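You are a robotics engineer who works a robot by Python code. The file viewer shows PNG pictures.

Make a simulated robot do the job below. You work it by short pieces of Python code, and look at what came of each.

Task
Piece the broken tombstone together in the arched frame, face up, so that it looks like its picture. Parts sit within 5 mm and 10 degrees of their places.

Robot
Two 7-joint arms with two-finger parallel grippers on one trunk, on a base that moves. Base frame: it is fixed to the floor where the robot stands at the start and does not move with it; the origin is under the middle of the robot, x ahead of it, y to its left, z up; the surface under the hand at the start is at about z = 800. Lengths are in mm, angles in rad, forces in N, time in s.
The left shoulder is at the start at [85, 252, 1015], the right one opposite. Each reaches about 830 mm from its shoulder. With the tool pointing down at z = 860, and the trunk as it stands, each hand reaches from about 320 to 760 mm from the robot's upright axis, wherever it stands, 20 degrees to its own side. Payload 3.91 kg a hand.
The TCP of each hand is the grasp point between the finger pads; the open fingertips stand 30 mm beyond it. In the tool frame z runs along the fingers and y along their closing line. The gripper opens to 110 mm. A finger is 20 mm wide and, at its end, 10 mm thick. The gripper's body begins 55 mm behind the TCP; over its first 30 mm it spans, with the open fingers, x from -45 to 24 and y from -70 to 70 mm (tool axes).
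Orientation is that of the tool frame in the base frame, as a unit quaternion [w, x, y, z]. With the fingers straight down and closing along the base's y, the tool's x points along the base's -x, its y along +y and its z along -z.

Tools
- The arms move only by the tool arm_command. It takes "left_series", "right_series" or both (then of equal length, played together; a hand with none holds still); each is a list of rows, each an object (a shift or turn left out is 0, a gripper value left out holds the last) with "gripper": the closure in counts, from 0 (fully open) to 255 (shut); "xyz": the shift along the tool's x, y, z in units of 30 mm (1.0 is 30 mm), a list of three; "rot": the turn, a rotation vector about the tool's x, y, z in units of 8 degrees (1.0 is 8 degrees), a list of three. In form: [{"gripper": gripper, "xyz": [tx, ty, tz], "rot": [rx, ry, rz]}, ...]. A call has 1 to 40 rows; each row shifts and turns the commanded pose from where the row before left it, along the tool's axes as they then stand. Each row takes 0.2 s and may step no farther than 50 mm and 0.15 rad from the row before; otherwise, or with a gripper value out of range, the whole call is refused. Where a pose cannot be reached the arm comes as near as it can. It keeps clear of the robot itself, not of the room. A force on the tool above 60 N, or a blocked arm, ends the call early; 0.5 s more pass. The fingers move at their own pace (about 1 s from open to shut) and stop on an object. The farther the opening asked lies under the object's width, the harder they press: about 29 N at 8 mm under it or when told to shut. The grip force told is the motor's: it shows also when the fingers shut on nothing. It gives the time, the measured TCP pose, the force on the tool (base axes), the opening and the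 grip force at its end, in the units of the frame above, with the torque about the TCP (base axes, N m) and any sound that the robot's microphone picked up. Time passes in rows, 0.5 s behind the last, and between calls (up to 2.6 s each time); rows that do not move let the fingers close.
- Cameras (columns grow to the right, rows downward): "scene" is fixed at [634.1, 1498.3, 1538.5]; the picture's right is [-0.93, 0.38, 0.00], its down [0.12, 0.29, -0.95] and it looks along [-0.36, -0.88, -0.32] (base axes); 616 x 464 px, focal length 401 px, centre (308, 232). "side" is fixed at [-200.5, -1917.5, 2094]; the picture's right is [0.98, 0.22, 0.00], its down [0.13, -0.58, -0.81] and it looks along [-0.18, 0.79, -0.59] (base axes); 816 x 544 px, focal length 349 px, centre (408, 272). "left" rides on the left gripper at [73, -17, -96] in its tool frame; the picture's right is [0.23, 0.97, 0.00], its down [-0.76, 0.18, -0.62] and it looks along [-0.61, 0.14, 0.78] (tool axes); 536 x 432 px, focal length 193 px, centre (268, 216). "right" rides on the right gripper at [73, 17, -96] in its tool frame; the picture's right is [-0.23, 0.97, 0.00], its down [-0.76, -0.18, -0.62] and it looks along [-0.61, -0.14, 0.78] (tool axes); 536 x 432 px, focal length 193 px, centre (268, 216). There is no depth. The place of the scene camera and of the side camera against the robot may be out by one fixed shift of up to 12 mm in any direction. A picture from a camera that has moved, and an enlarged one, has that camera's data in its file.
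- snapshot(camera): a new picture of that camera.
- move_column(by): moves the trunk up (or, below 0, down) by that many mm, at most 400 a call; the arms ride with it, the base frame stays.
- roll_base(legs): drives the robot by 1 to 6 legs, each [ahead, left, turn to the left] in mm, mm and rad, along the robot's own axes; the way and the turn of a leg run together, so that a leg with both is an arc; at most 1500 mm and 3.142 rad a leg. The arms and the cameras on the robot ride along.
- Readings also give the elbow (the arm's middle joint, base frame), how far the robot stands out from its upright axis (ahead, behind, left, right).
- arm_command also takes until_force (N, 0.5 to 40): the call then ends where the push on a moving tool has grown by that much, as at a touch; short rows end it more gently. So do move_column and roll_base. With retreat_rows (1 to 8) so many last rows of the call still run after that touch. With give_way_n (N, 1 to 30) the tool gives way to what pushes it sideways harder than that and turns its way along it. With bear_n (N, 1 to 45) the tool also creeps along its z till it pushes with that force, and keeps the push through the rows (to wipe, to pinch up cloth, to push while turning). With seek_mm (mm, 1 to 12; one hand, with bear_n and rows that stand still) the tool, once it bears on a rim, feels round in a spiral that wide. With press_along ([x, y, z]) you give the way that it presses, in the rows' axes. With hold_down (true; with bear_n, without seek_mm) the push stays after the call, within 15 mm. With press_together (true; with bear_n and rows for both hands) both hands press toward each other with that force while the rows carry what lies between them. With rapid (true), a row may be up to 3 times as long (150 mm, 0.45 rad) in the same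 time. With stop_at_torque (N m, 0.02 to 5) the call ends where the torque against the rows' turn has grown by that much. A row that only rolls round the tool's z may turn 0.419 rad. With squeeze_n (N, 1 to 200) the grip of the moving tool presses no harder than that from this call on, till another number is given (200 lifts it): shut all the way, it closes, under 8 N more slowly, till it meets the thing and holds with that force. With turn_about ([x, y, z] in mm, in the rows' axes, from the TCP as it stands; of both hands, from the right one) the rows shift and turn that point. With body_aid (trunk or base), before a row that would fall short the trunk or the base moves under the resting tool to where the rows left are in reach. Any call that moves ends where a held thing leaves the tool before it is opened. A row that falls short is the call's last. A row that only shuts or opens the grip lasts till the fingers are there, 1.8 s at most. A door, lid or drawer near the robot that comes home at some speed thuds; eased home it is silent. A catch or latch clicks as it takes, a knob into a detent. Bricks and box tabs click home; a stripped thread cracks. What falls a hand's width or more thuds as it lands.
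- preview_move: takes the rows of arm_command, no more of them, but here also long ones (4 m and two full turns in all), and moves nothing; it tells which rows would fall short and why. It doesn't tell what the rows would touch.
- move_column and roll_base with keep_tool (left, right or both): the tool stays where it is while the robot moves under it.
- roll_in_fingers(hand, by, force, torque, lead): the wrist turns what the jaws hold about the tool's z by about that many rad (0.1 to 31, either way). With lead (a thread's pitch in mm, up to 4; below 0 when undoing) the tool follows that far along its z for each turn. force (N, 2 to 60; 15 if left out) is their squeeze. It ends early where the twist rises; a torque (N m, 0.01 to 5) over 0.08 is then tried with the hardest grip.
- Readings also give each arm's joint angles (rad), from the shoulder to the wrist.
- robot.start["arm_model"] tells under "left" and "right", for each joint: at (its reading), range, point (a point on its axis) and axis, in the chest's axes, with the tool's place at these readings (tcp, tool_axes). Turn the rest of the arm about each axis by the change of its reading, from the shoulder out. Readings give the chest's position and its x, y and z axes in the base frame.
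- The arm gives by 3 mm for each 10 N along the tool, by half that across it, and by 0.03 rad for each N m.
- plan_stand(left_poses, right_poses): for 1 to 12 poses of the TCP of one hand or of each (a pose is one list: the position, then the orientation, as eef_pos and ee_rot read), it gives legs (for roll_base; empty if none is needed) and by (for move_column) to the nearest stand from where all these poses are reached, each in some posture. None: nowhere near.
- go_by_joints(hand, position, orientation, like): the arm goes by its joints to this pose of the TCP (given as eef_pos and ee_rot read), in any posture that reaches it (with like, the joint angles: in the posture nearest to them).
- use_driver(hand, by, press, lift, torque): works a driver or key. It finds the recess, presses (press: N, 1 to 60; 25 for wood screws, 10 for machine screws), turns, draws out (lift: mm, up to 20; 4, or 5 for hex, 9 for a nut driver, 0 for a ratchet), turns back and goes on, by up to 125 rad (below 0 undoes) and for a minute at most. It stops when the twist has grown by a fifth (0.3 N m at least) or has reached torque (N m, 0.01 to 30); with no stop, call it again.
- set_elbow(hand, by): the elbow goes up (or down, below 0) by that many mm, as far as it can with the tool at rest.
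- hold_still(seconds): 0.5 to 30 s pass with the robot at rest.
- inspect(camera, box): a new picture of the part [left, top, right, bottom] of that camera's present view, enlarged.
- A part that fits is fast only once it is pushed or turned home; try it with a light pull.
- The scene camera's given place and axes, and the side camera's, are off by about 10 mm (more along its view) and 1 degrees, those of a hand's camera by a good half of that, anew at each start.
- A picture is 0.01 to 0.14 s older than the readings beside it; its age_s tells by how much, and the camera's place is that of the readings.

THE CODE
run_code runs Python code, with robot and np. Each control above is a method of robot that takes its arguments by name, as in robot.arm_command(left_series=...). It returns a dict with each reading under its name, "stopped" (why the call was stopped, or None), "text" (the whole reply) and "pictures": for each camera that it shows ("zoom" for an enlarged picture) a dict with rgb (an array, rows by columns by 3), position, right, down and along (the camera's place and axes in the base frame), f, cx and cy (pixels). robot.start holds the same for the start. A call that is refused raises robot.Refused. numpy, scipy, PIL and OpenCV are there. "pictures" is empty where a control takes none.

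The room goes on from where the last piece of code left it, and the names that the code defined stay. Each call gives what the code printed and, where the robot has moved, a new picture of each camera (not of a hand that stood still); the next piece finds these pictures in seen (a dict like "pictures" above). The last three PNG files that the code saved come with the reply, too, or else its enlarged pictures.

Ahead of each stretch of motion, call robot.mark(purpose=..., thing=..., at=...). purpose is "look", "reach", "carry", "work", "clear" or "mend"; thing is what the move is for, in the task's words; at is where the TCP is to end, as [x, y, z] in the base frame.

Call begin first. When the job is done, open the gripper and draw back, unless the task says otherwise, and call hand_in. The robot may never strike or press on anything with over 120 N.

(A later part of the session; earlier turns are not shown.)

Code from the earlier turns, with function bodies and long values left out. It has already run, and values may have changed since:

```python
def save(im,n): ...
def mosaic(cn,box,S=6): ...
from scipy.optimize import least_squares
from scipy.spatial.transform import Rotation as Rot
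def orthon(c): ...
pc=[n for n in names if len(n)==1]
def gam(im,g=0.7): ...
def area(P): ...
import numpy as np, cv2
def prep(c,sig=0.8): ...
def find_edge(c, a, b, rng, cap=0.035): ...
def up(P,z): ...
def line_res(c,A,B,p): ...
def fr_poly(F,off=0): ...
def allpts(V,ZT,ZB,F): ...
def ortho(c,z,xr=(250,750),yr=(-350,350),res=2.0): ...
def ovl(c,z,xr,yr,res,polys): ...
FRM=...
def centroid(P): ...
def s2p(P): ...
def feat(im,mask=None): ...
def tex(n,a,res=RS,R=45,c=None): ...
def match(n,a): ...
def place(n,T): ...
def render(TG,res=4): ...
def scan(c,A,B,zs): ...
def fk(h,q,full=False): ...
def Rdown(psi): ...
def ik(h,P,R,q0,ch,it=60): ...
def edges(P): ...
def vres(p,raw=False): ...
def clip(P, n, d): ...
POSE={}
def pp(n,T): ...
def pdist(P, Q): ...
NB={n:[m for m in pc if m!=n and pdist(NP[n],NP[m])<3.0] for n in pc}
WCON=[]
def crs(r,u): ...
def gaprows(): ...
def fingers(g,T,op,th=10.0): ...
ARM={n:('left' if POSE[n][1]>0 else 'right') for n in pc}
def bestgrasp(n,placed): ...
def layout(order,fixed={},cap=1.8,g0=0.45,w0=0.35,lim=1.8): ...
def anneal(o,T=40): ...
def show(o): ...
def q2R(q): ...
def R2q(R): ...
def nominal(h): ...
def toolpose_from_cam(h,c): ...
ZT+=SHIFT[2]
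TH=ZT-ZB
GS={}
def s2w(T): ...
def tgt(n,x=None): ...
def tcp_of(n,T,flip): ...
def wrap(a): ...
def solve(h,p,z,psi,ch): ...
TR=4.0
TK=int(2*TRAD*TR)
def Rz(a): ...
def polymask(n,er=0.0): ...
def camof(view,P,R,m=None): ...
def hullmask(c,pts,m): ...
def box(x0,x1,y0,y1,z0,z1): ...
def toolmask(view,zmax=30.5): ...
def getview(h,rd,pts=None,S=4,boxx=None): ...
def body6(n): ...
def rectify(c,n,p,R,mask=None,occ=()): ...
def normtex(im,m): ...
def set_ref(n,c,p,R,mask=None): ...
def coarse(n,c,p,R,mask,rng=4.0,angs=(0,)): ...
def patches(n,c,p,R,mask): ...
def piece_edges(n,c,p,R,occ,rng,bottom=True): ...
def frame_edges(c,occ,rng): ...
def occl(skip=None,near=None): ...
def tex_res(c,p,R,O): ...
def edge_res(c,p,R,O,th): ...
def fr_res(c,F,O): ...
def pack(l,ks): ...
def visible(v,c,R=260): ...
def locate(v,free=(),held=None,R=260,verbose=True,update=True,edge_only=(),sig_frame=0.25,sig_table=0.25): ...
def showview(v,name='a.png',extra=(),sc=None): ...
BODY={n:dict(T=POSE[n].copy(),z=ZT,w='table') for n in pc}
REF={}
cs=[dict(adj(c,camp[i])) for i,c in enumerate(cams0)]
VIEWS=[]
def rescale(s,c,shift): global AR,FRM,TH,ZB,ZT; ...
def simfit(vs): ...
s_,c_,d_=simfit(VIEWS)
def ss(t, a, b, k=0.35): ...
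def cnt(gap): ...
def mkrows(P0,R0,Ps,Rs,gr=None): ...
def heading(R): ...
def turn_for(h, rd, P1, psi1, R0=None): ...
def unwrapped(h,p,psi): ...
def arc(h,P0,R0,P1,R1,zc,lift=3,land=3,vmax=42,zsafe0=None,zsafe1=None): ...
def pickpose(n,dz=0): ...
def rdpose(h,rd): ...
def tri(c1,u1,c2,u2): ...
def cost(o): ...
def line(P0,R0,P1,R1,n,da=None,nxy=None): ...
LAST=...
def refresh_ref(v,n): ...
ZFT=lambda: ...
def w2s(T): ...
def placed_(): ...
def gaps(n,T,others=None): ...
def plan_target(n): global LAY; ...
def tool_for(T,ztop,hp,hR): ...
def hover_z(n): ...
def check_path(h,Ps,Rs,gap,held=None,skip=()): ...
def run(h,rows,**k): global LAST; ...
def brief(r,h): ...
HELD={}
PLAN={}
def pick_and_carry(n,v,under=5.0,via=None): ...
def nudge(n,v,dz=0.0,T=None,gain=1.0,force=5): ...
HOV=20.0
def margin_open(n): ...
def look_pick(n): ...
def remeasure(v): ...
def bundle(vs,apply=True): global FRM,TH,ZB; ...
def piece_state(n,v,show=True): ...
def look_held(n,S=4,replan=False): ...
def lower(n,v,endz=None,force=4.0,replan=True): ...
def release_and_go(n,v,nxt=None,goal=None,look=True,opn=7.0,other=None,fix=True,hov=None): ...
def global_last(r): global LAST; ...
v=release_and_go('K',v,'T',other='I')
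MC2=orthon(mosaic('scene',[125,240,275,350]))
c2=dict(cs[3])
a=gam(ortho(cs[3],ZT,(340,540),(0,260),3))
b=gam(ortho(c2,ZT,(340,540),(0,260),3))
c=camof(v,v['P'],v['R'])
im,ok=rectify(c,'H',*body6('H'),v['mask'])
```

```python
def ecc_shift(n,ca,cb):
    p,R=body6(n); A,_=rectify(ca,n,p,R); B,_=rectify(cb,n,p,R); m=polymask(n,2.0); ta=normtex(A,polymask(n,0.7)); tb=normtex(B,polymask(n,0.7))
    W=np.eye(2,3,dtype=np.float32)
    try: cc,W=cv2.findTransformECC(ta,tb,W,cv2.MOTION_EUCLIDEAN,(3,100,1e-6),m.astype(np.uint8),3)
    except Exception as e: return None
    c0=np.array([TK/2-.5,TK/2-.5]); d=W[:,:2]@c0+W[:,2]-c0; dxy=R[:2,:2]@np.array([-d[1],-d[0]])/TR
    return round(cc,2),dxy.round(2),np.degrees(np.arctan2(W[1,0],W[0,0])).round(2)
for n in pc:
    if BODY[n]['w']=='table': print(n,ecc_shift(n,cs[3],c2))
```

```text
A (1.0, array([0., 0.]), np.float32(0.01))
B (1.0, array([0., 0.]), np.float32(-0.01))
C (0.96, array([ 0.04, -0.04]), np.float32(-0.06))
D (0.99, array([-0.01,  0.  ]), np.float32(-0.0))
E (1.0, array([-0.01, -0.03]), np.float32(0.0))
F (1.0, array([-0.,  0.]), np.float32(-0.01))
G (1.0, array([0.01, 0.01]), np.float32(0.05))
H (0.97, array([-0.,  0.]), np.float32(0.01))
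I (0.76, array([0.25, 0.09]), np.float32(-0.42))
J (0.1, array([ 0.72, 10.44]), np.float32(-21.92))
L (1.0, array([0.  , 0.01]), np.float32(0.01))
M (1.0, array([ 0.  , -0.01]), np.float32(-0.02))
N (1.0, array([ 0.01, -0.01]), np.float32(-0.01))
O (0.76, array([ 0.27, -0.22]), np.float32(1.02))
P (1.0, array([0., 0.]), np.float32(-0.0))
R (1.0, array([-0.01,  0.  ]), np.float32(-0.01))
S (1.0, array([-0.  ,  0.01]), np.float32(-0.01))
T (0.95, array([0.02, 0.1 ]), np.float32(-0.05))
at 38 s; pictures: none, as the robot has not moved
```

```python
v2=getview('left',LAST,S=4); locate(v2,free=['I','H','J'],R=230,update=False)
print(v['c']['position'],v2['c']['position'])
v3=dict(v); v3['P']=v['P'].copy(); locate(v3,free=['I','H','J','G','D','F'],R=230,update=False)
# fit each piece alone with free height
for vv in (v,v2):
    c=camof(vv,vv['P'],vv['R'])
    for n in vv['OT']:
        O=vv['OT'][n]
        if len(O['x'])<10: continue
        T=vv['T'][n]; f=lambda q: tex_res(c,np.r_[T[:2]+q[:2],ZT+q[2]],Rz(T[2]+q[3]),O)/0.05
        o=least_squares(f,np.zeros(4),loss='soft_l1'); print(n,'dz',o.x[2].round(2),'xy vs map',(T[:2]+o.x[:2]-BODY[n]['T'][:2]).round(2),'turn',np.degrees(T[2]+o.x[3]-BODY[n]['T'][2]).round(2),'rms',(0.05*o.fun.std()).round(3))
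```

```text
tool [387.64 128.78 873.94] vs reading [1.04 0.02 0.81] mrad [-1.3 -1.1  0.3] lean [ 3.7 -2.7]
 fit Dt:27/0.01 De:4/0.12 Ee:1/0.01 Ft:4/0.04 Fe:3/0.12 Gt:21/0.01 Ge:7/0.06 Ht:14/0.02 He:3/0.10 It:27/0.01 Ie:7/0.04 Jt:21/0.01 Je:4/0.06 fr:8/0.06
 moved H(-0.09,1.30,1.27d) I(-0.01,0.08,-0.01d) J(-0.05,0.38,-0.04d)
[347.   65.1 969.1] [347.   65.1 969.1]
tool [387.77 128.88 873.94] vs reading [1.16 0.12 0.82] mrad [-2.3 -1.   0.5] lean [ 3.6 -3.6]
 fit Dt:28/0.01 De:4/0.08 Ee:1/0.08 Ft:4/0.03 Fe:2/0.06 Gt:21/0.02 Ge:7/0.06 Ht:13/0.01 He:2/0.10 It:27/0.00 Ie:7/0.03 Jt:21/0.01 Je:4/0.08 fr:8/0.05
 moved D(0.38,0.19,0.09d) F(0.11,0.34,0.15d) G(0.23,0.33,-0.10d) H(0.01,1.32,1.19d) I(0.11,0.14,-0.02d) J(0.11,0.42,-0.02d)
D dz 0.13 xy vs map [-0.07  0.14] turn -0.06 rms 0.039
G dz 0.11 xy vs map [-0.08  0.22] turn -0.07 rms 0.02
H dz -0.08 xy vs map [-0.02  1.27] turn 1.0 rms 0.024
I dz -0.13 xy vs map [0.1  0.12] turn 0.01 rms 0.038
J dz 0.14 xy vs map [-0.09  0.28] turn -0.04 rms 0.011
D dz 0.13 xy vs map [-0.07  0.13] turn -0.1 rms 0.047
G dz 0.13 xy vs map [-0.12  0.24] turn -0.09 rms 0.012
H dz -0.17 xy vs map [0.01 1.45] turn 1.09 rms 0.049
I dz 0.09 xy vs map [-0.03  0.03] turn -0.02 rms 0.017
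J dz 0.14 xy vs map [-0.13  0.34] turn -0.06 rms 0.008
at 38 s; pictures: 329_zoom.png, 330_zoom.png, 331_zoom.png
```

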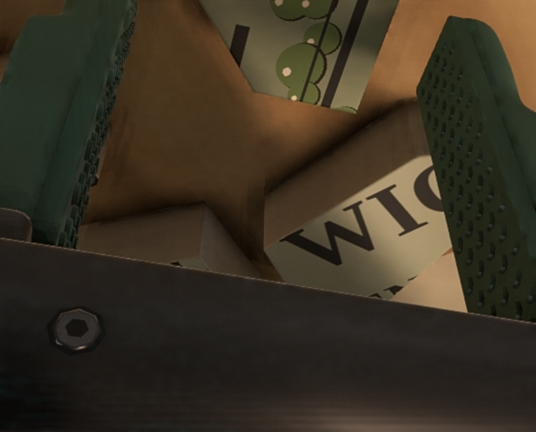

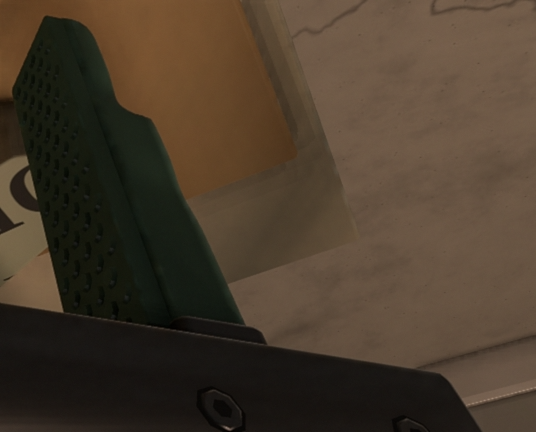

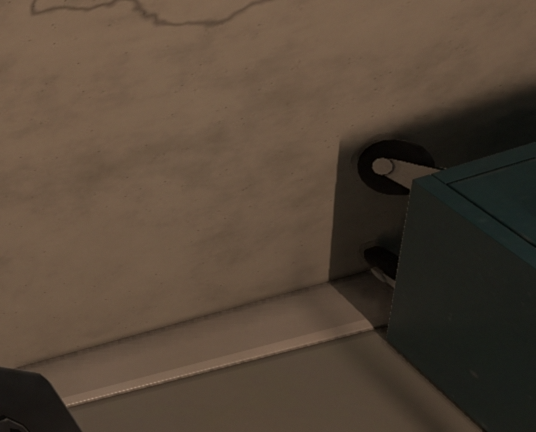

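```python
print(s_,c_,d_)
fT=lambda T: np.r_[c_[:2]+s_*(T[:2]-c_[:2])+d_[:2],T[2]]
for n in pc:
    if BODY[n]['w']=='table': print(n,(BODY[n]['T']-fT(POSE[n])).round(2),end='; '); BODY[n]['T']=fT(POSE[n])
print()
keep={n:dict(BODY[n]) for n in 'QK'}
for n in 'QK': BODY[n]=dict(T=fT(POSE[n]),z=ZT,w='table')
for w_ in VIEWS[:6]:
    w_['P']=w_['P0'].copy(); w_['R']=w_['R0'].copy(); locate(w_,free=list('QKI'),R=700,update=False)
for n in 'QK': BODY[n]=keep[n]
locate(v,free=['I'],R=230)
for w_ in VIEWS[6:-1]:
    for n in w_['T']:
        if w_['where'][n]=='table' and BODY[n]['w']=='table': w_['T'][n]=BODY[n]['T'].copy()
    remeasure(w_)
OFFS=bundle(VIEWS); print(FRM,TH,ZFT())
print({n:(BODY[n]['T']-fT(POSE[n])).round(2).tolist() for n in pc if BODY[n]['w']=='table'})
print('Q gaps',gaps('Q',BODY['Q']['T']),gaps('K',BODY['K']['T']))
save(np.zeros((8,8,3)),'a.png')
```

```text
1.007685742521053 [ 305.33966559 -187.78343733 1221.1973411 ] [-0.05739174 -0.60897996  0.46416363]
A [-1.95 -0.92 -0.02]; B [ 1.48 -0.68  0.01]; C [-7.14 -1.93 -0.02]; D [ 0.   -0.05  0.  ]; E [-0.26 -3.66  0.  ]; F [ 0.03 -0.1   0.  ]; G [ 0.06 -0.07  0.  ]; H [ 0.12 -1.13 -0.02]; I [ 0.02  0.12 -0.  ]; J [ 0.11 -0.07  0.  ]; L [-0.09  0.08 -0.  ]; M [-1.24  1.22 -0.  ]; N [ 0.18 -0.18 -0.  ]; O [ 0.15 -0.18 -0.  ]; P [0.01 0.16 0.  ]; R [ 0.05  0.14 -0.  ]; S [ 0.03  0.11 -0.  ]; T [ 0.    0.13 -0.  ]; 
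tool [ 431.19   37.1  1091.92] vs reading [ 0.42 -0.33  0.48] mrad [-0.7  0.4  0.2] lean [ 0.3 -1.6]
 fit At:23/0.00 Ae:7/0.05 Bt:26/0.00 Be:3/0.08 Ct:15/0.00 Ce:6/0.05 Dt:41/0.00 De:6/0.09 Et:34/0.00 Ee:7/0.08 Ft:17/0.00 Fe:5/0.09 Gt:21/0.00 Ge:6/0.05 Ht:17/0.01 He:6/0.10 It:24/0.02 Ie:7/0.04 Jt:21/0.00 Je:3/0.06 Kt:14/0.02 Ke:5/0.08 Lt:33/0.01 Le:10/0.08 Mt:22/0.02 Me:7/0.07 Nt:26/0.00 Ne:10/0.06 Ot:15/0.02 Oe:9/0.07 Pt:33/0.01 Pe:7/0.06 Qt:34/0.02 Qe:7/0.21 Rt:24/0.01 Re:7/0.07 fr:42/0.16
 moved I(0.07,-0.03,-0.01d) K(0.21,-0.09,0.09d) L(0.20,-0.21,0.00d) P(0.23,-0.24,0.00d) Q(-0.03,-0.06,0.08d) R(0.16,-0.19,0.02d)
tool [ 312.02 -298.08 1157.21] vs reading [-0.59 -0.23  0.42] mrad [ 0.4 -0.4 -0.4] lean [0.4 0.7]
 fit At:23/0.00 Ae:9/0.04 Ct:15/0.01 Ce:6/0.07 Dt:31/0.01 De:5/0.09 Et:30/0.01 Ee:6/0.09 Ft:17/0.02 Fe:5/0.13 Gt:21/0.01 Ge:7/0.10 It:24/0.02 Ie:7/0.09 Jt:21/0.00 Je:6/0.07 Kt:14/0.01 Ke:7/0.19 Lt:33/0.00 Le:9/0.06 Mt:22/0.01 Me:6/0.15 Nt:26/0.00 Ne:10/0.05 Ot:15/0.01 Oe:8/0.08 Pt:33/0.00 Pe:8/0.13 Qt:34/0.02 Qe:6/0.28 Rt:24/0.01 Re:8/0.10 St:22/0.00 Se:5/0.05 Tt:23/0.00 Te:8/0.06 fr:41/0.09
 moved A(0.34,0.11,-0.03d) C(0.29,0.08,-0.01d) D(0.27,0.06,0.01d) I(0.10,-0.06,0.01d) K(0.22,-0.10,0.04d) Q(-0.08,0.03,0.07d)
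tool [ 451.85  -69.8  1091.7 ] vs reading [ 0.63 -0.21 -0.68] mrad [-0.3 -1.8 -0.8] lean [1.  1.7]
 fit At:1/0.02 Ae:3/0.06 Bt:26/0.01 Be:6/0.21 Ct:7/0.01 Ce:5/0.06 Dt:41/0.01 De:7/0.09 Et:34/0.01 Ee:6/0.10 Ft:17/0.01 Fe:5/0.09 Gt:21/0.01 Ge:7/0.11 Ht:17/0.01 He:6/0.08 It:23/0.02 Ie:7/0.04 Jt:21/0.00 Je:6/0.05 Lt:26/0.01 Le:6/0.05 Mt:22/0.01 Me:6/0.07 Nt:26/0.00 Ne:9/0.05 Ot:15/0.02 Oe:8/0.07 Pt:33/0.01 Pe:8/0.05 Qt:34/0.02 Qe:7/0.17 Rt:24/0.01 Re:6/0.06 St:21/0.01 Se:6/0.07 Tt:11/0.02 Te:6/0.07 fr:46/0.06
 moved B(0.25,0.17,0.02d) I(-0.08,-0.18,0.07d) L(0.25,-0.16,-0.10d) P(0.26,-0.03,0.06d) Q(0.06,0.04,0.06d)
tool [ 332.81 -404.61 1156.52] vs reading [-0.58  0.38  0.06] mrad [0.4 2.1 2. ] lean [-0.6  3.3]
 fit At:13/0.00 Ae:8/0.10 Bt:26/0.02 Be:6/0.21 Ct:9/0.01 Ce:4/0.07 Dt:41/0.01 De:7/0.12 Gt:21/0.01 Ge:8/0.11 Jt:18/0.00 Je:4/0.13 Kt:14/0.00 Ke:7/0.10 Lt:33/0.01 Le:8/0.09 Mt:22/0.01 Me:7/0.10 Nt:22/0.00 Ne:9/0.05 Ot:15/0.01 Oe:8/0.07 Pt:33/0.01 Pe:8/0.06 Qt:34/0.02 Qe:8/0.13 Rt:24/0.01 Re:8/0.06 St:22/0.01 Se:5/0.06 Tt:23/0.01 Te:8/0.06 fr:30/0.08
 moved A(0.26,0.15,-0.14d) B(0.26,0.15,0.01d) C(0.30,0.12,-0.13d) D(0.25,0.09,0.05d) K(0.09,-0.01,-0.01d) Q(-0.24,0.12,0.09d)
tool [ 641.38 -429.4   990.01] vs reading [2.48 2.27 0.87] mrad [ 2.3  0.3 -0.7] lean [1.7 4.6]
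 fit Lt:33/0.01 Le:7/0.07 Pt:33/0.01 Pe:6/0.04 Qt:34/0.01 Qe:5/0.10 Rt:24/0.02 Re:8/0.10 St:21/0.02 Se:5/0.04 Tt:23/0.01 Te:8/0.07
 moved Q(-0.33,0.16,0.05d)
tool [ 690.25 -425.35  880.4 ] vs reading [-0.08  1.04  0.52] mrad [ 2.2  1.6 -0.1] lean [1.4 5.4]
 fit Lt:27/0.01 Le:6/0.13 Pt:31/0.02 Pe:8/0.09 Qt:34/0.01 Qe:6/0.05 St:17/0.02 Se:4/0.05
 moved Q(-0.34,0.22,0.07d)
tool [387.62 128.81 873.87] vs reading [1.01 0.04 0.74] mrad [-2.  -1.1  0.5] lean [ 3.7 -3.3]
 fit Dt:28/0.01 De:4/0.10 Ee:2/0.04 Ft:4/0.02 Fe:3/0.11 Gt:21/0.01 Ge:7/0.05 Ht:13/0.01 He:2/0.11 It:27/0.00 Ie:7/0.03 Jt:21/0.01 Je:4/0.07 fr:8/0.07
 moved I(-0.03,0.15,-0.06d) J(0.05,0.28,-0.02d)
frame change [-1.388  0.04  -0.    -0.025 -0.195 -0.025 -0.031] thick -0.13 seated top 0.19 swell -0.0
tool offsets [[ 4.6200e-01 -1.6660e-01 -2.3200e-01  6.0000e-04 -0.0000e+00  1.0000e-04]
 [ 1.4678e+00 -1.0060e-01 -6.4080e-01 -7.0000e-04  1.6000e-03 -2.0000e-04]]
frame fit [0.16, 0.09, 0.06, 0.08, 0.05, 0.06, 0.05, 0.15, 0.12, 0.1, 0.07] [0.16, 0.11, 0.08, 0.08, 0.07, 0.06, 0.05, 0.12, 0.12, 0.12, 0.19]
[ 3.97330189e+02 -1.09339437e+02  1.45566360e-02  9.55800452e+01
  1.75418072e+02  1.52468214e+01  8.27285399e+02  8.18305140e+02] 21.18687881156644 839.492019291829
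{'A': [-1.34, -0.2, -0.0], 'B': [-1.33, -0.12, -0.0], 'C': [-1.24, -0.12, -0.0], 'D': [-1.25, -0.1, 0.0], 'E': [-1.2, -0.09, -0.0], 'F': [-1.21, -0.08, -0.0], 'G': [-1.22, -0.07, 0.0], 'H': [-1.18, -0.05, 0.0], 'I': [-1.26, -0.09, -0.0], 'J': [-1.2, -0.04, -0.0], 'L': [-1.42, -0.08, -0.0], 'M': [-1.34, -0.09, -0.0], 'N': [-1.28, -0.1, 0.0], 'O': [-1.28, -0.08, -0.0], 'P': [-1.34, -0.06, 0.0], 'R': [-1.31, -0.08, -0.0], 'S': [-1.31, -0.09, -0.0], 'T': [-1.29, -0.1, 0.0]}
Q gaps {'K': np.float64(1.899183860662049), 'w13': np.float64(0.3419364196309651), 'w14': np.float64(0.2361118648962588)} {'Q': np.float64(1.899183860662049), 'w13': np.float64(0.43252150683721524)}
at 38 s; pictures: a.png
```

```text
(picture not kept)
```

```python
BODY['K']['T']=BODY['K']['T']+[-1.388,0.04,0]
_mk=mkrows; _gv=getview; HAND='left'
def getview(h,*a,**k):
    global HAND; HAND=h; return _gv(h,*a,**k)
def mkrows(P0,R0,Ps,Rs,gr=None):
    o=OFFS[int(HAND=='right'),:3]; return _mk(P0-R0@o,R0,[p-r@o for p,r in zip(Ps,Rs)],Rs,gr)
print(v is VIEWS[-1],v['P'],pickpose('I')[0]-v['P'])
v=pick_and_carry('I',v)
```

```text
True [386.39403774 128.45290709 873.93896219] [  0.30442881  -0.19674779 -20.54127882]
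target I off its place [-0.65  1.12] -0.0 entry offset [ 1.9 -1.8] room 2.24 least later room 1.59 g0 0.45
off by [  0.3  -0.2 -20.5] room down (19.7, 'finger', 'J', 0) room on the way (6.6, 'piece', 'Q', 12) rows 13
t 40.2 stopped None left [388.0, 127.9, 852.3] F [0.1, 0.1, 0.2] gap 46.9 grip 14.4 q [2.3, 1.1, -1.6, 2.4, -1.5, 1.6, -1.0]
t 43.0 stopped None left [423.5, -106.9, 887.1] F [0.1, 0.6, -1.1] gap 46.8 grip 14.2 q [2.4, 0.3, -1.6, 1.9, -1.3, 1.5, 0.1]
held coarse 0.92 [0.5 0.5 0. ]
held I n 24 rms 0.035 shift [ 1.16  0.17 -1.06] turn [ 0.17 -0.28  0.17]
tool [ 425.33 -107.14  887.76] vs reading [ 1.55 -1.29  0.84] mrad [-0.2 -1.8 -1.4] lean [-0.7  3.6]
 fit Kt:2/0.00 Qt:24/0.02 fr:20/0.05
 moved 
piece: bottom over floor 27.32 lean [-2.2 -8.6] off target [ 3.75 -3.8 ] -0.07 depth in grip 9.06 gaps {'Q': 4.29, 'w14': 4.01}
at 43 s; pictures: scene, left, side, a.png
```

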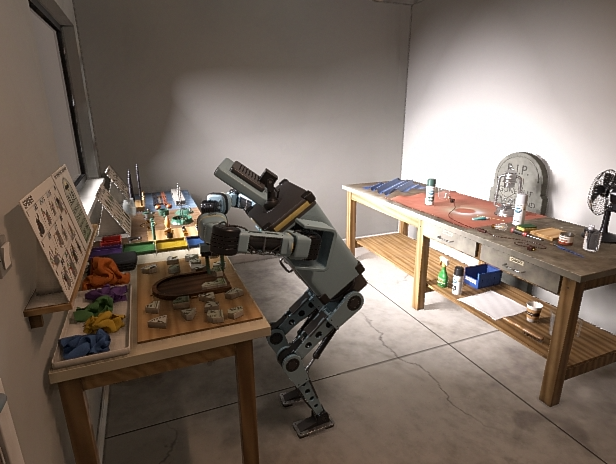

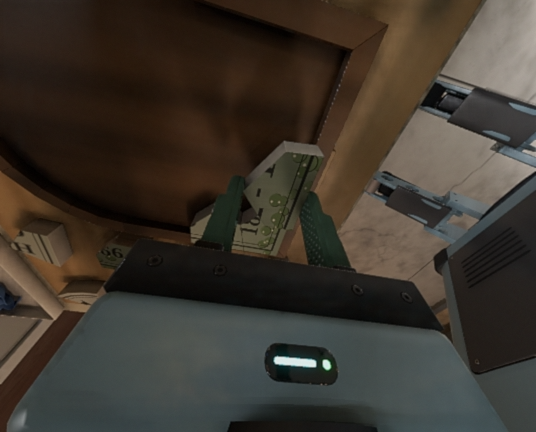

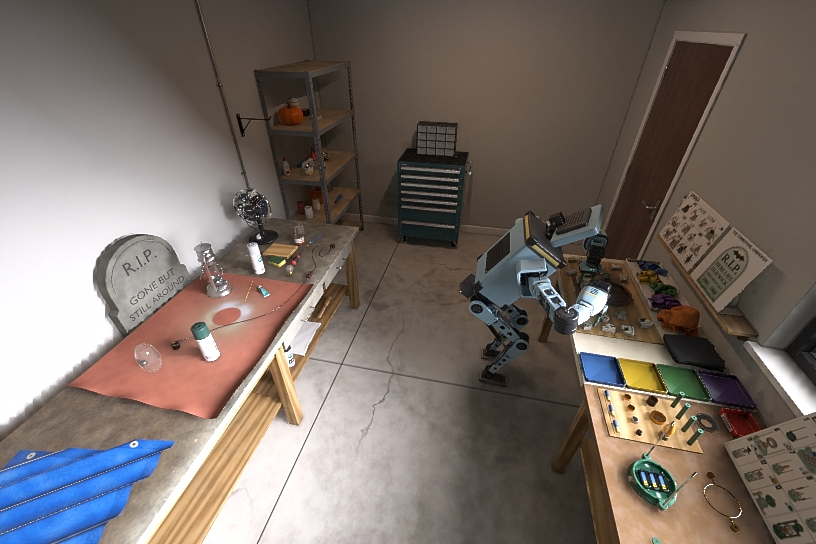

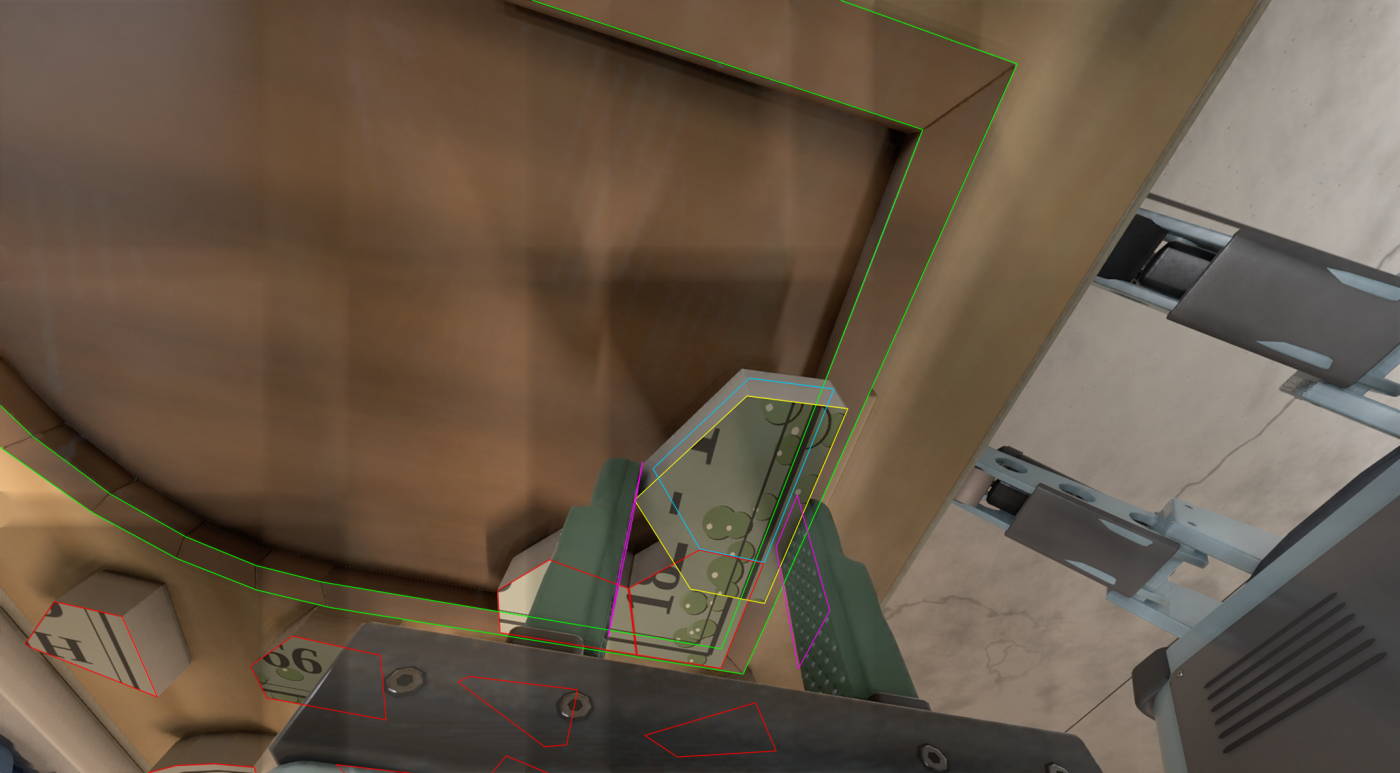

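```python
def align(n,v,z1=None,replan=True):
    if replan: PLAN[n]=plan_target(n)
    h=ARM[n]; _,hp,hR=v['held']; T,d=PLAN[n]; z0=v['piece'][1]-TH-FRM[7]
    top=TH if any(BODY[m]['w']=='frame' for m in NB[n]) else FRM[6]-FRM[7]
    z1=top+1.5 if z1 is None else z1; z1=min(z1,z0)
    Ps,Rs=zip(*[tool_for(T+np.r_[d,0],ZFT()+z,hp,hR) for z in((z0+z1)/2,z1)])
    robot.mark(purpose='carry',thing='tombstone piece to its place in the arched frame',at=[float(x) for x in tool_for(T,ZFT(),hp,hR)[0]])
    run(h,mkrows(v['P'],v['R'],list(Ps),list(Rs)),until_force=4)
    v2=look_held(n); print('asked',(Ps[-1]-v['P']).round(2),'error',(v2['P']-Ps[-1]).round(2),(1e3*Rot.from_matrix(v2['R']@Rs[-1].T).as_rotvec()).round(1)); return v2
v=align('I',v)
```

```text
target I off its place [-0.65  1.17] -0.0 entry offset [ 1.9 -1.8] room 2.24 least later room 1.58 g0 0.45
t 43.8 stopped None left [422.4, -103.7, 883.2] F [-0.4, 0.6, -1.1] gap 46.8 grip 13.9 q [2.4, 0.3, -1.6, 2.0, -1.4, 1.5, 0.1]
held coarse 0.92 [0. 0. 0.]
held I n 23 rms 0.036 shift [ 0.02 -0.01 -0.03] turn [ 0.    0.02 -0.  ]
tool [ 423.41 -104.86  882.65] vs reading [ 0.74 -1.55 -0.94] mrad [ 1.1 -1.7  1.2] lean [-4.4 -4.8]
 fit Qt:25/0.01 fr:19/0.04
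 moved 
piece: bottom over floor 22.31 lean [1.4 0.2] off target [ 1.77 -1.75] -0.12 depth in grip 9.1 gaps {'Q': 2.23, 'w14': 2.02}
asked [-1.76  2.23 -4.69] error [-0.15  0.05 -0.42] [ 0.2  1.5 -2.1]
at 44 s; pictures: scene, left, side, a.png
```

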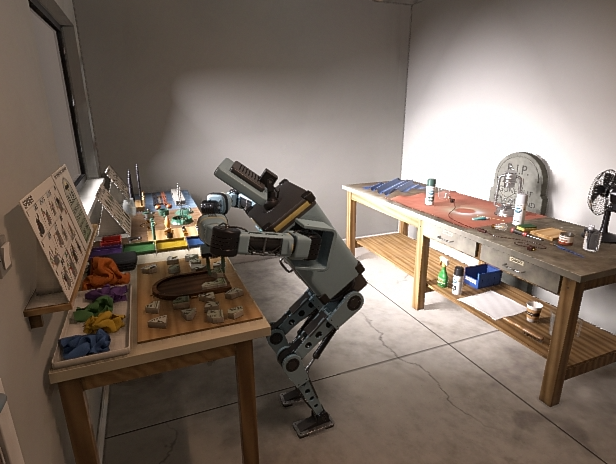

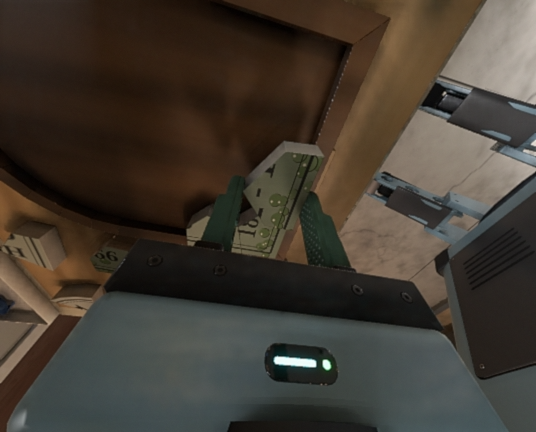

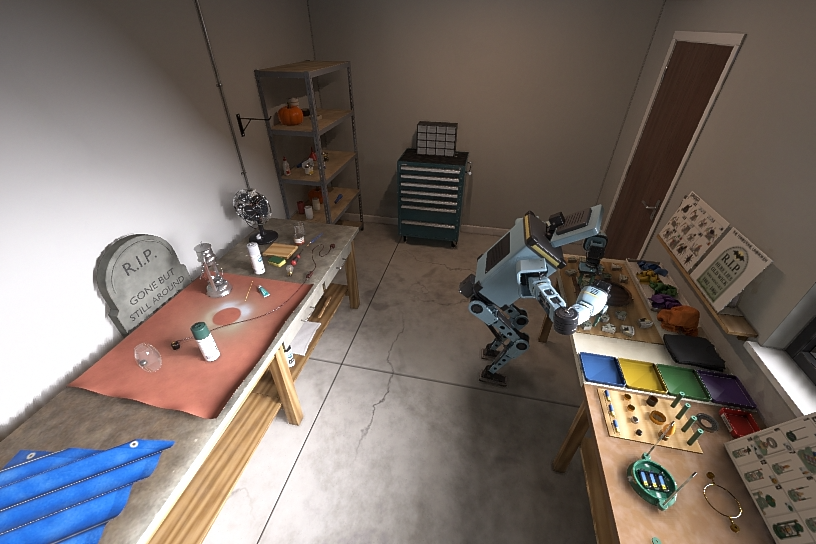

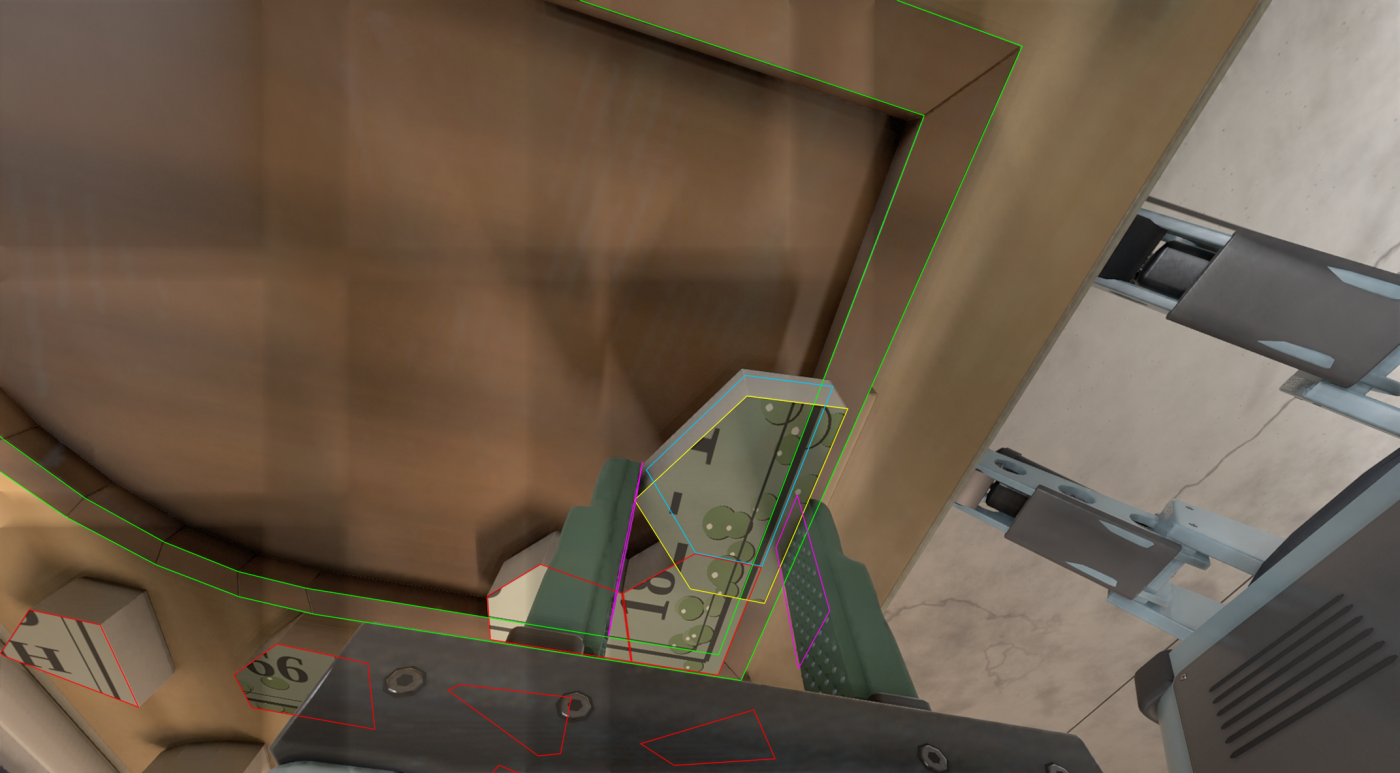

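```python
def lower(n,v,endz=None,force=4.0,replan=True):
    """heights are of the piece's underside over the frame floor"""
    if replan: PLAN[n]=plan_target(n)
    h=ARM[n]; _,hp,hR=v['held']; T,d=PLAN[n]
    z0=v['piece'][1]-TH-FRM[7]; rim=FRM[6]-FRM[7]; nb=any(BODY[m]['w']=='frame' for m in NB[n]); wall=any(w[0]==n for w in WCON)
    Pf,Rf=tool_for(T,ZFT(),hp,hR)
    F=[np.array([(10,sg*v['gap']/2,30),(-10,sg*v['gap']/2,30),(-10,sg*(v['gap']/2+14),30),(10,sg*(v['gap']/2+14),30)])@Rf.T+Pf for sg in(1,-1)]
    low=min(q[:,2].min() for q in F); F=[q[:,:2] if area(q[:,:2])>0 else q[::-1,:2] for q in F]
    under=[m for m in placed_() if min(pdist(q+s_*d,pp(m,BODY[m]['T'])) for q in F for s_ in(0,0.5,1))<1.0]
    if endz is None: endz=ZFT()-low+1.5 if under else 0.7
    print('fingers over',under,'end height',round(endz,2),'fingers over the rim',round(low+endz-FRM[6],2))
    assert low+endz-FRM[6]>0.5
    top=TH if nb else rim
    zs=[z0-min(2.0,(z0-top-2)/2),top+2.0,top+0.3,top-1.5] if z0>top+2.5 else [z0-0.5,top-1.3] if z0>top else [z0-1]
    z=zs[-1]
    while z-endz>1e-6:
        st=4.0
        if wall and nb and rim-1<z<rim+6: st=min(4.0,max(2.2,z-rim-1.2))
        st=min(st,max(1.0,(z-endz)*0.6)); z=max(endz,z-st)
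        if z-endz<0.4: z=endz
        zs.append(z)
    zs=np.array(zs)
    if not under: s0=min(rim-0.8,z0); s1=2.2
    elif wall: s0=max(min(rim-0.3,z0),endz+3.5); s1=endz
    else: s0=min(top-3,z0); s1=endz+1.0
    k=np.clip((s0-zs)/(s0-s1),0,1); k=k*k*(3-2*k); Ps=[];Rs=[]
    for z,kk in zip(zs,k):
        P,R=tool_for(T+np.r_[d*(1-kk),0],ZFT()+z,hp,hR); Ps.append(P); Rs.append(R)
    print('heights',zs.round(1),'slide',k.round(2))
    robot.mark(purpose='carry',thing='tombstone piece to its place in the arched frame',at=[float(x) for x in Ps[-1]])
    r=run(h,mkrows(v['P'],v['R'],Ps,Rs),until_force=force)
    v2=look_held(n); v2['endz']=endz; v2['stopped']=r['stopped']; print('asked',(Ps[-1]-v['P']).round(2),'error',(v2['P']-Ps[-1]).round(2)); return v2
v=lower('I',v,replan=False)
```

```text
fingers over [] end height 0.7 fingers over the rim 3.6
heights [21.8 19.9 15.9 11.9  9.7  7.5  3.5  1.8  0.7] slide [0.   0.   0.   0.   0.   0.04 0.88 1.   1.  ]
t 45.9 stopped None left [421.0, -102.3, 862.0] F [0.6, -2.9, 1.1] gap 46.8 grip 13.6 q [2.4, 0.3, -1.7, 2.0, -1.4, 1.4, 0.1]
held coarse 0.93 [0. 0. 0.]
held I n 23 rms 0.04 shift [ 0.02 -0.01 -0.03] turn [ 0.02  0.01 -0.  ]
tool [ 421.5  -102.64  861.86] vs reading [0.63 0.46 0.22] mrad [ 2.6 -0.9  0. ] lean [-4.3 -5.1]
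 fit Qt:19/0.02 fr:12/0.03
 moved 
piece: bottom over floor 1.56 lean [1.  0.7] off target [-0.13  0.43] -0.12 depth in grip 9.13 gaps {'Q': 0.16, 'w14': 0.16}
asked [ -1.81   1.76 -21.6 ] error [-0.1   0.46  0.81]
at 46 s; pictures: scene, left, side, a.png
```

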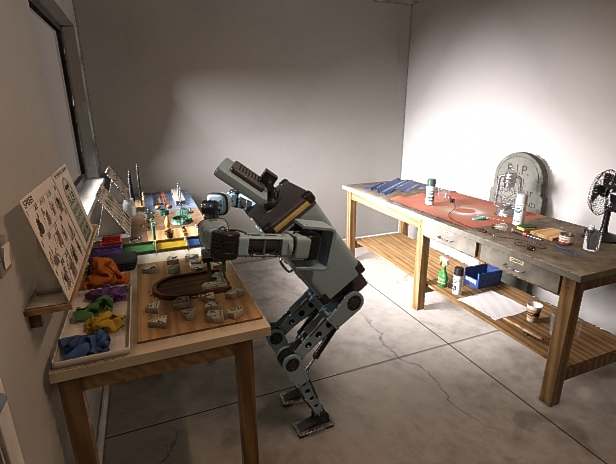

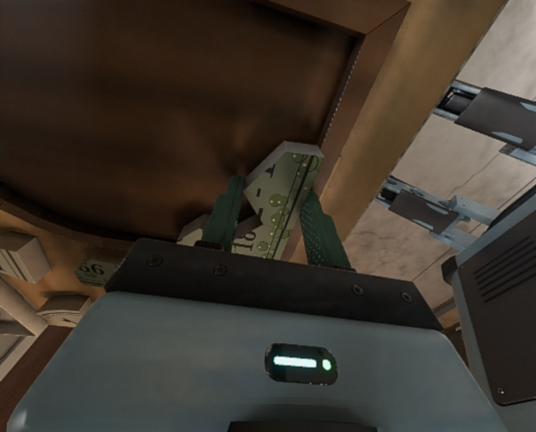

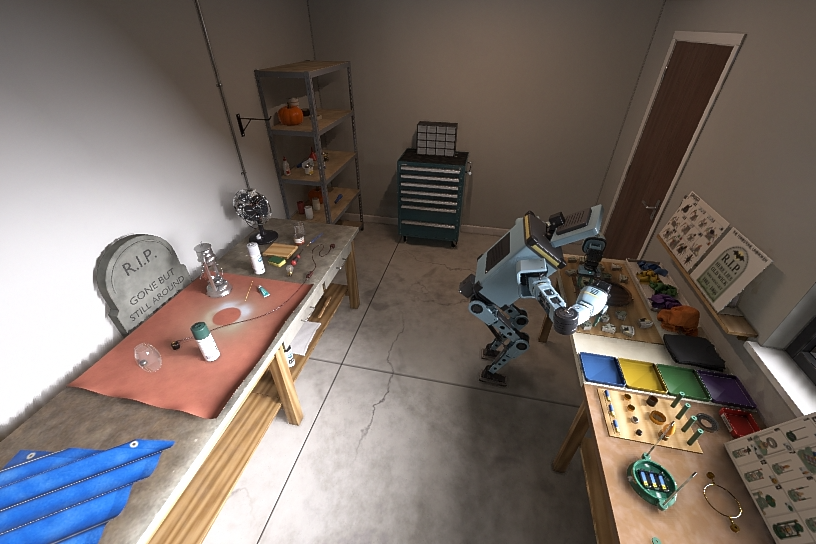

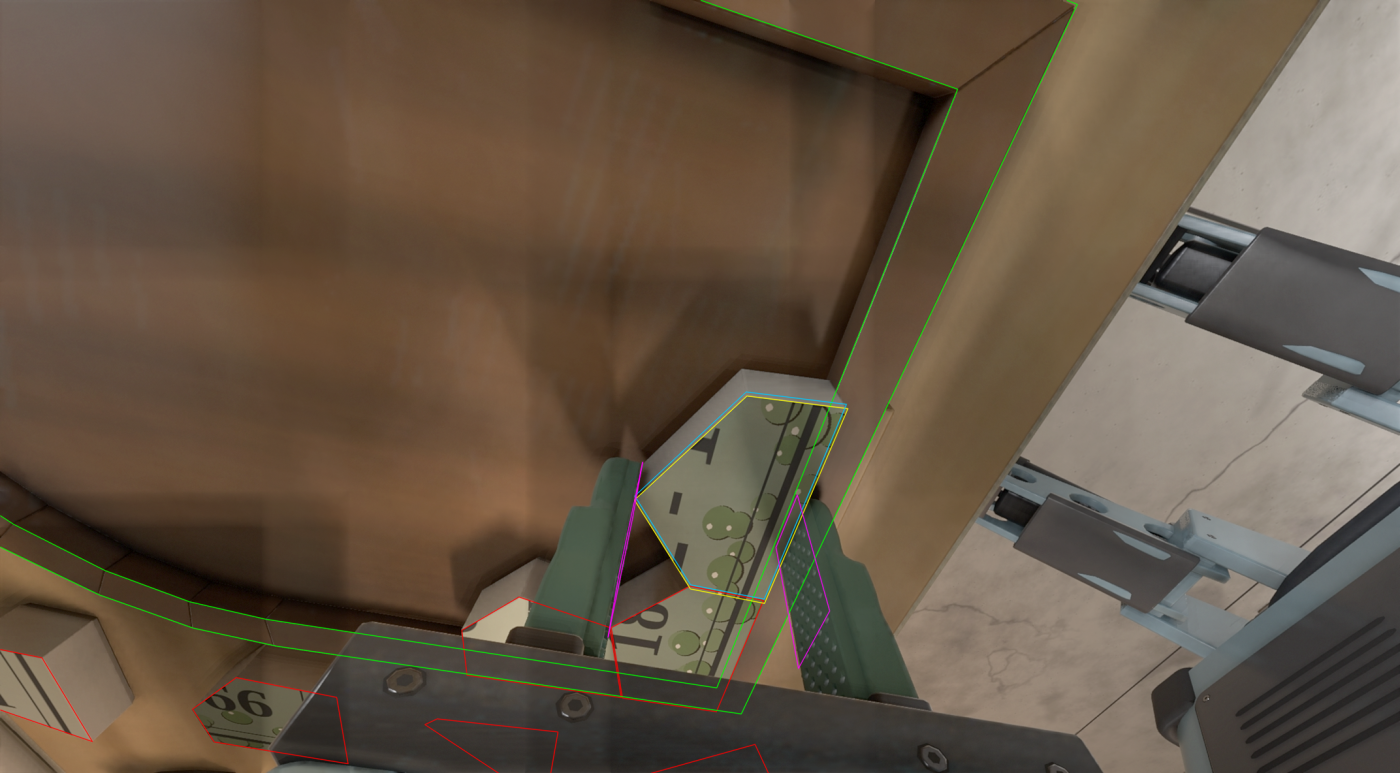

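```python
def release_and_go(n,v,nxt=None,goal=None,look=True,opn=7.0,other=None,fix=True,hov=None,dz=None):
    h=ARM[n]; P0,R0=v['P'],v['R']; T=v['piece'][0].copy(); w=v['gap']; _,hp,hR=v['held']
    e=PLAN[n][0]-T; e[2]=wrap(e[2]); pre=[]; Ps,Rs=P0,R0; zb=v['piece'][1]-TH-FRM[7]
    if dz is None: dz=min(0,(0.4 if v['endz']<1 else v['endz']-0.3)-zb)
    if not(fix and (np.linalg.norm(e[:2])>0.35 or abs(e[2])>0.008)): e=e*0
    if dz>-0.6 and not e.any(): dz=0
    if e.any() or dz:
        assert np.linalg.norm(e[:2])<2.5 and dz>-2.5
        p=P0+R0@hp; Rs=Rz(e[2])@R0; Ps=p+[e[0],e[1],dz]-Rs@hp; pre=[(Ps,Rs)]*2; T=T+e; print('easing by',e.round(2),round(dz,2))
    if goal is None: P1,R1=pickpose(nxt,HOV if hov is None else hov)
    else: P1,R1=goal
    old=dict(BODY[n]); BODY[n]=dict(T=T.copy(),z=ZFT(),w='frame')
    Pb,Rb=arc(h,Ps,Rs,P1,R1,max(897,P1[2]),lift=2,land=2); gap2=margin_open(nxt) if nxt else 80
    kk=next(i for i,p in enumerate(Pb) if p[2]-30>ZFT()+6)
    c=check_path(h,Pb[kk:],Rb[kk:],max(gap2,w+opn)); ex=max([np.linalg.norm(p[:2]-Ps[:2]) for p in Pb[:kk]]+[0])
    print('room',c,'drift while low',round(ex,2),'rows',len(Pb)); 
    rows=mkrows(P0,R0,[a for a,_ in pre]+[Ps]+Pb,[b for _,b in pre]+[Rs]+Rb,[None]*len(pre)+[cnt(w+opn)]+[None]*(kk+1)+[cnt(gap2)]*(len(Pb)-kk-1))
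    if v['endz']>2:  # let the piece settle before the fingers rise
        rows.insert(len(pre)+1,dict(xyz=[0,0,0]))
    ser={h+'_series':rows}
    if other:
        h2=ARM[other]; Pa,Ra=rdpose(h2,LAST); Pc,Rc=pickpose(other,HOV); Pc=Pc-Rc@OFFS[int(h2=='right'),:3]; a0,_=unwrapped(h2,Pa,heading(Ra)); a1,_=unwrapped(h2,Pc,heading(Rc))
        m=int(max(7,np.ceil(abs(a1-a0)/0.09),np.ceil(np.linalg.norm(Pc-Pa)/28))); Q,RR=line(Pa,Ra,Pc,Rc,m,da=a1-a0,nxy=m-2); k0=len(rows)-m; assert k0>=len(pre)+4
        ser[h2+'_series']=[dict(xyz=[0,0,0])]*k0+_mk(Pa,Ra,Q,RR,[cnt(margin_open(other))]*m)
    pv=robot.preview_move(**ser)['text']
    if c[0]<5 or ex>1.0 or not pv.startswith('every row'): BODY[n]=old; raise RuntimeError(pv)
    if nxt and goal is None: robot.mark(purpose='reach',thing='next tombstone piece (letting go of the last)',at=[float(x) for x in P1])
    else: robot.mark(purpose='clear',thing='tombstone piece in the frame',at=[float(x) for x in P1])
    global_last(robot.arm_command(**ser)); r=LAST; brief(r,h); HELD.pop(h,None)
    if r['stopped']: raise RuntimeError('stopped')
    if other: brief(r,ARM[other]); return look_pick(other)
    if look and goal is None: return look_pick(nxt)
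DEPTH={n:(6.5 if GS[n]['drop'] else 8.0) for n in pc}
v=release_and_go('I',v,'B',dz=-0.9); showview(v)
```

```text
easing by [ 0.13 -0.43  0.  ] -0.9
room (9.3, 'finger', 'I', 0) drift while low 0.0 rows 15
t 50.2 stopped None left [684.3, 62.1, 873.4] F [0.0, 0.1, -0.4] gap 58.7 grip 0.0 q [2.3, 0.3, -1.7, 1.0, -1.4, 1.6, -1.0]
tool [686.3   61.87 873.26] vs reading [ 1.37 -1.09  0.05] mrad [-0.2 -1.2 -0.7] lean [-3.1 -1.8]
 fit Ae:2/0.02 Bt:26/0.01 Be:6/0.05 Ct:6/0.01 Ce:3/0.04 Dt:41/0.02 De:8/0.06 Ft:17/0.01 Fe:5/0.09 Gt:21/0.01 Ge:8/0.04 fr:12/0.12
 moved B(0.07,-0.06,0.04d)
edges B {0: (-0.05, -0.08), 1: (0.26, -0.04), 2: (-0.07, -0.06), 4: (-0.07, 0.04)} swell -0.04 d [-0.073 -0.011  0.001]
to the grasp [  1.   -0.  -19.9] -0.15
at 50 s; pictures: scene, left, side, a.png
```

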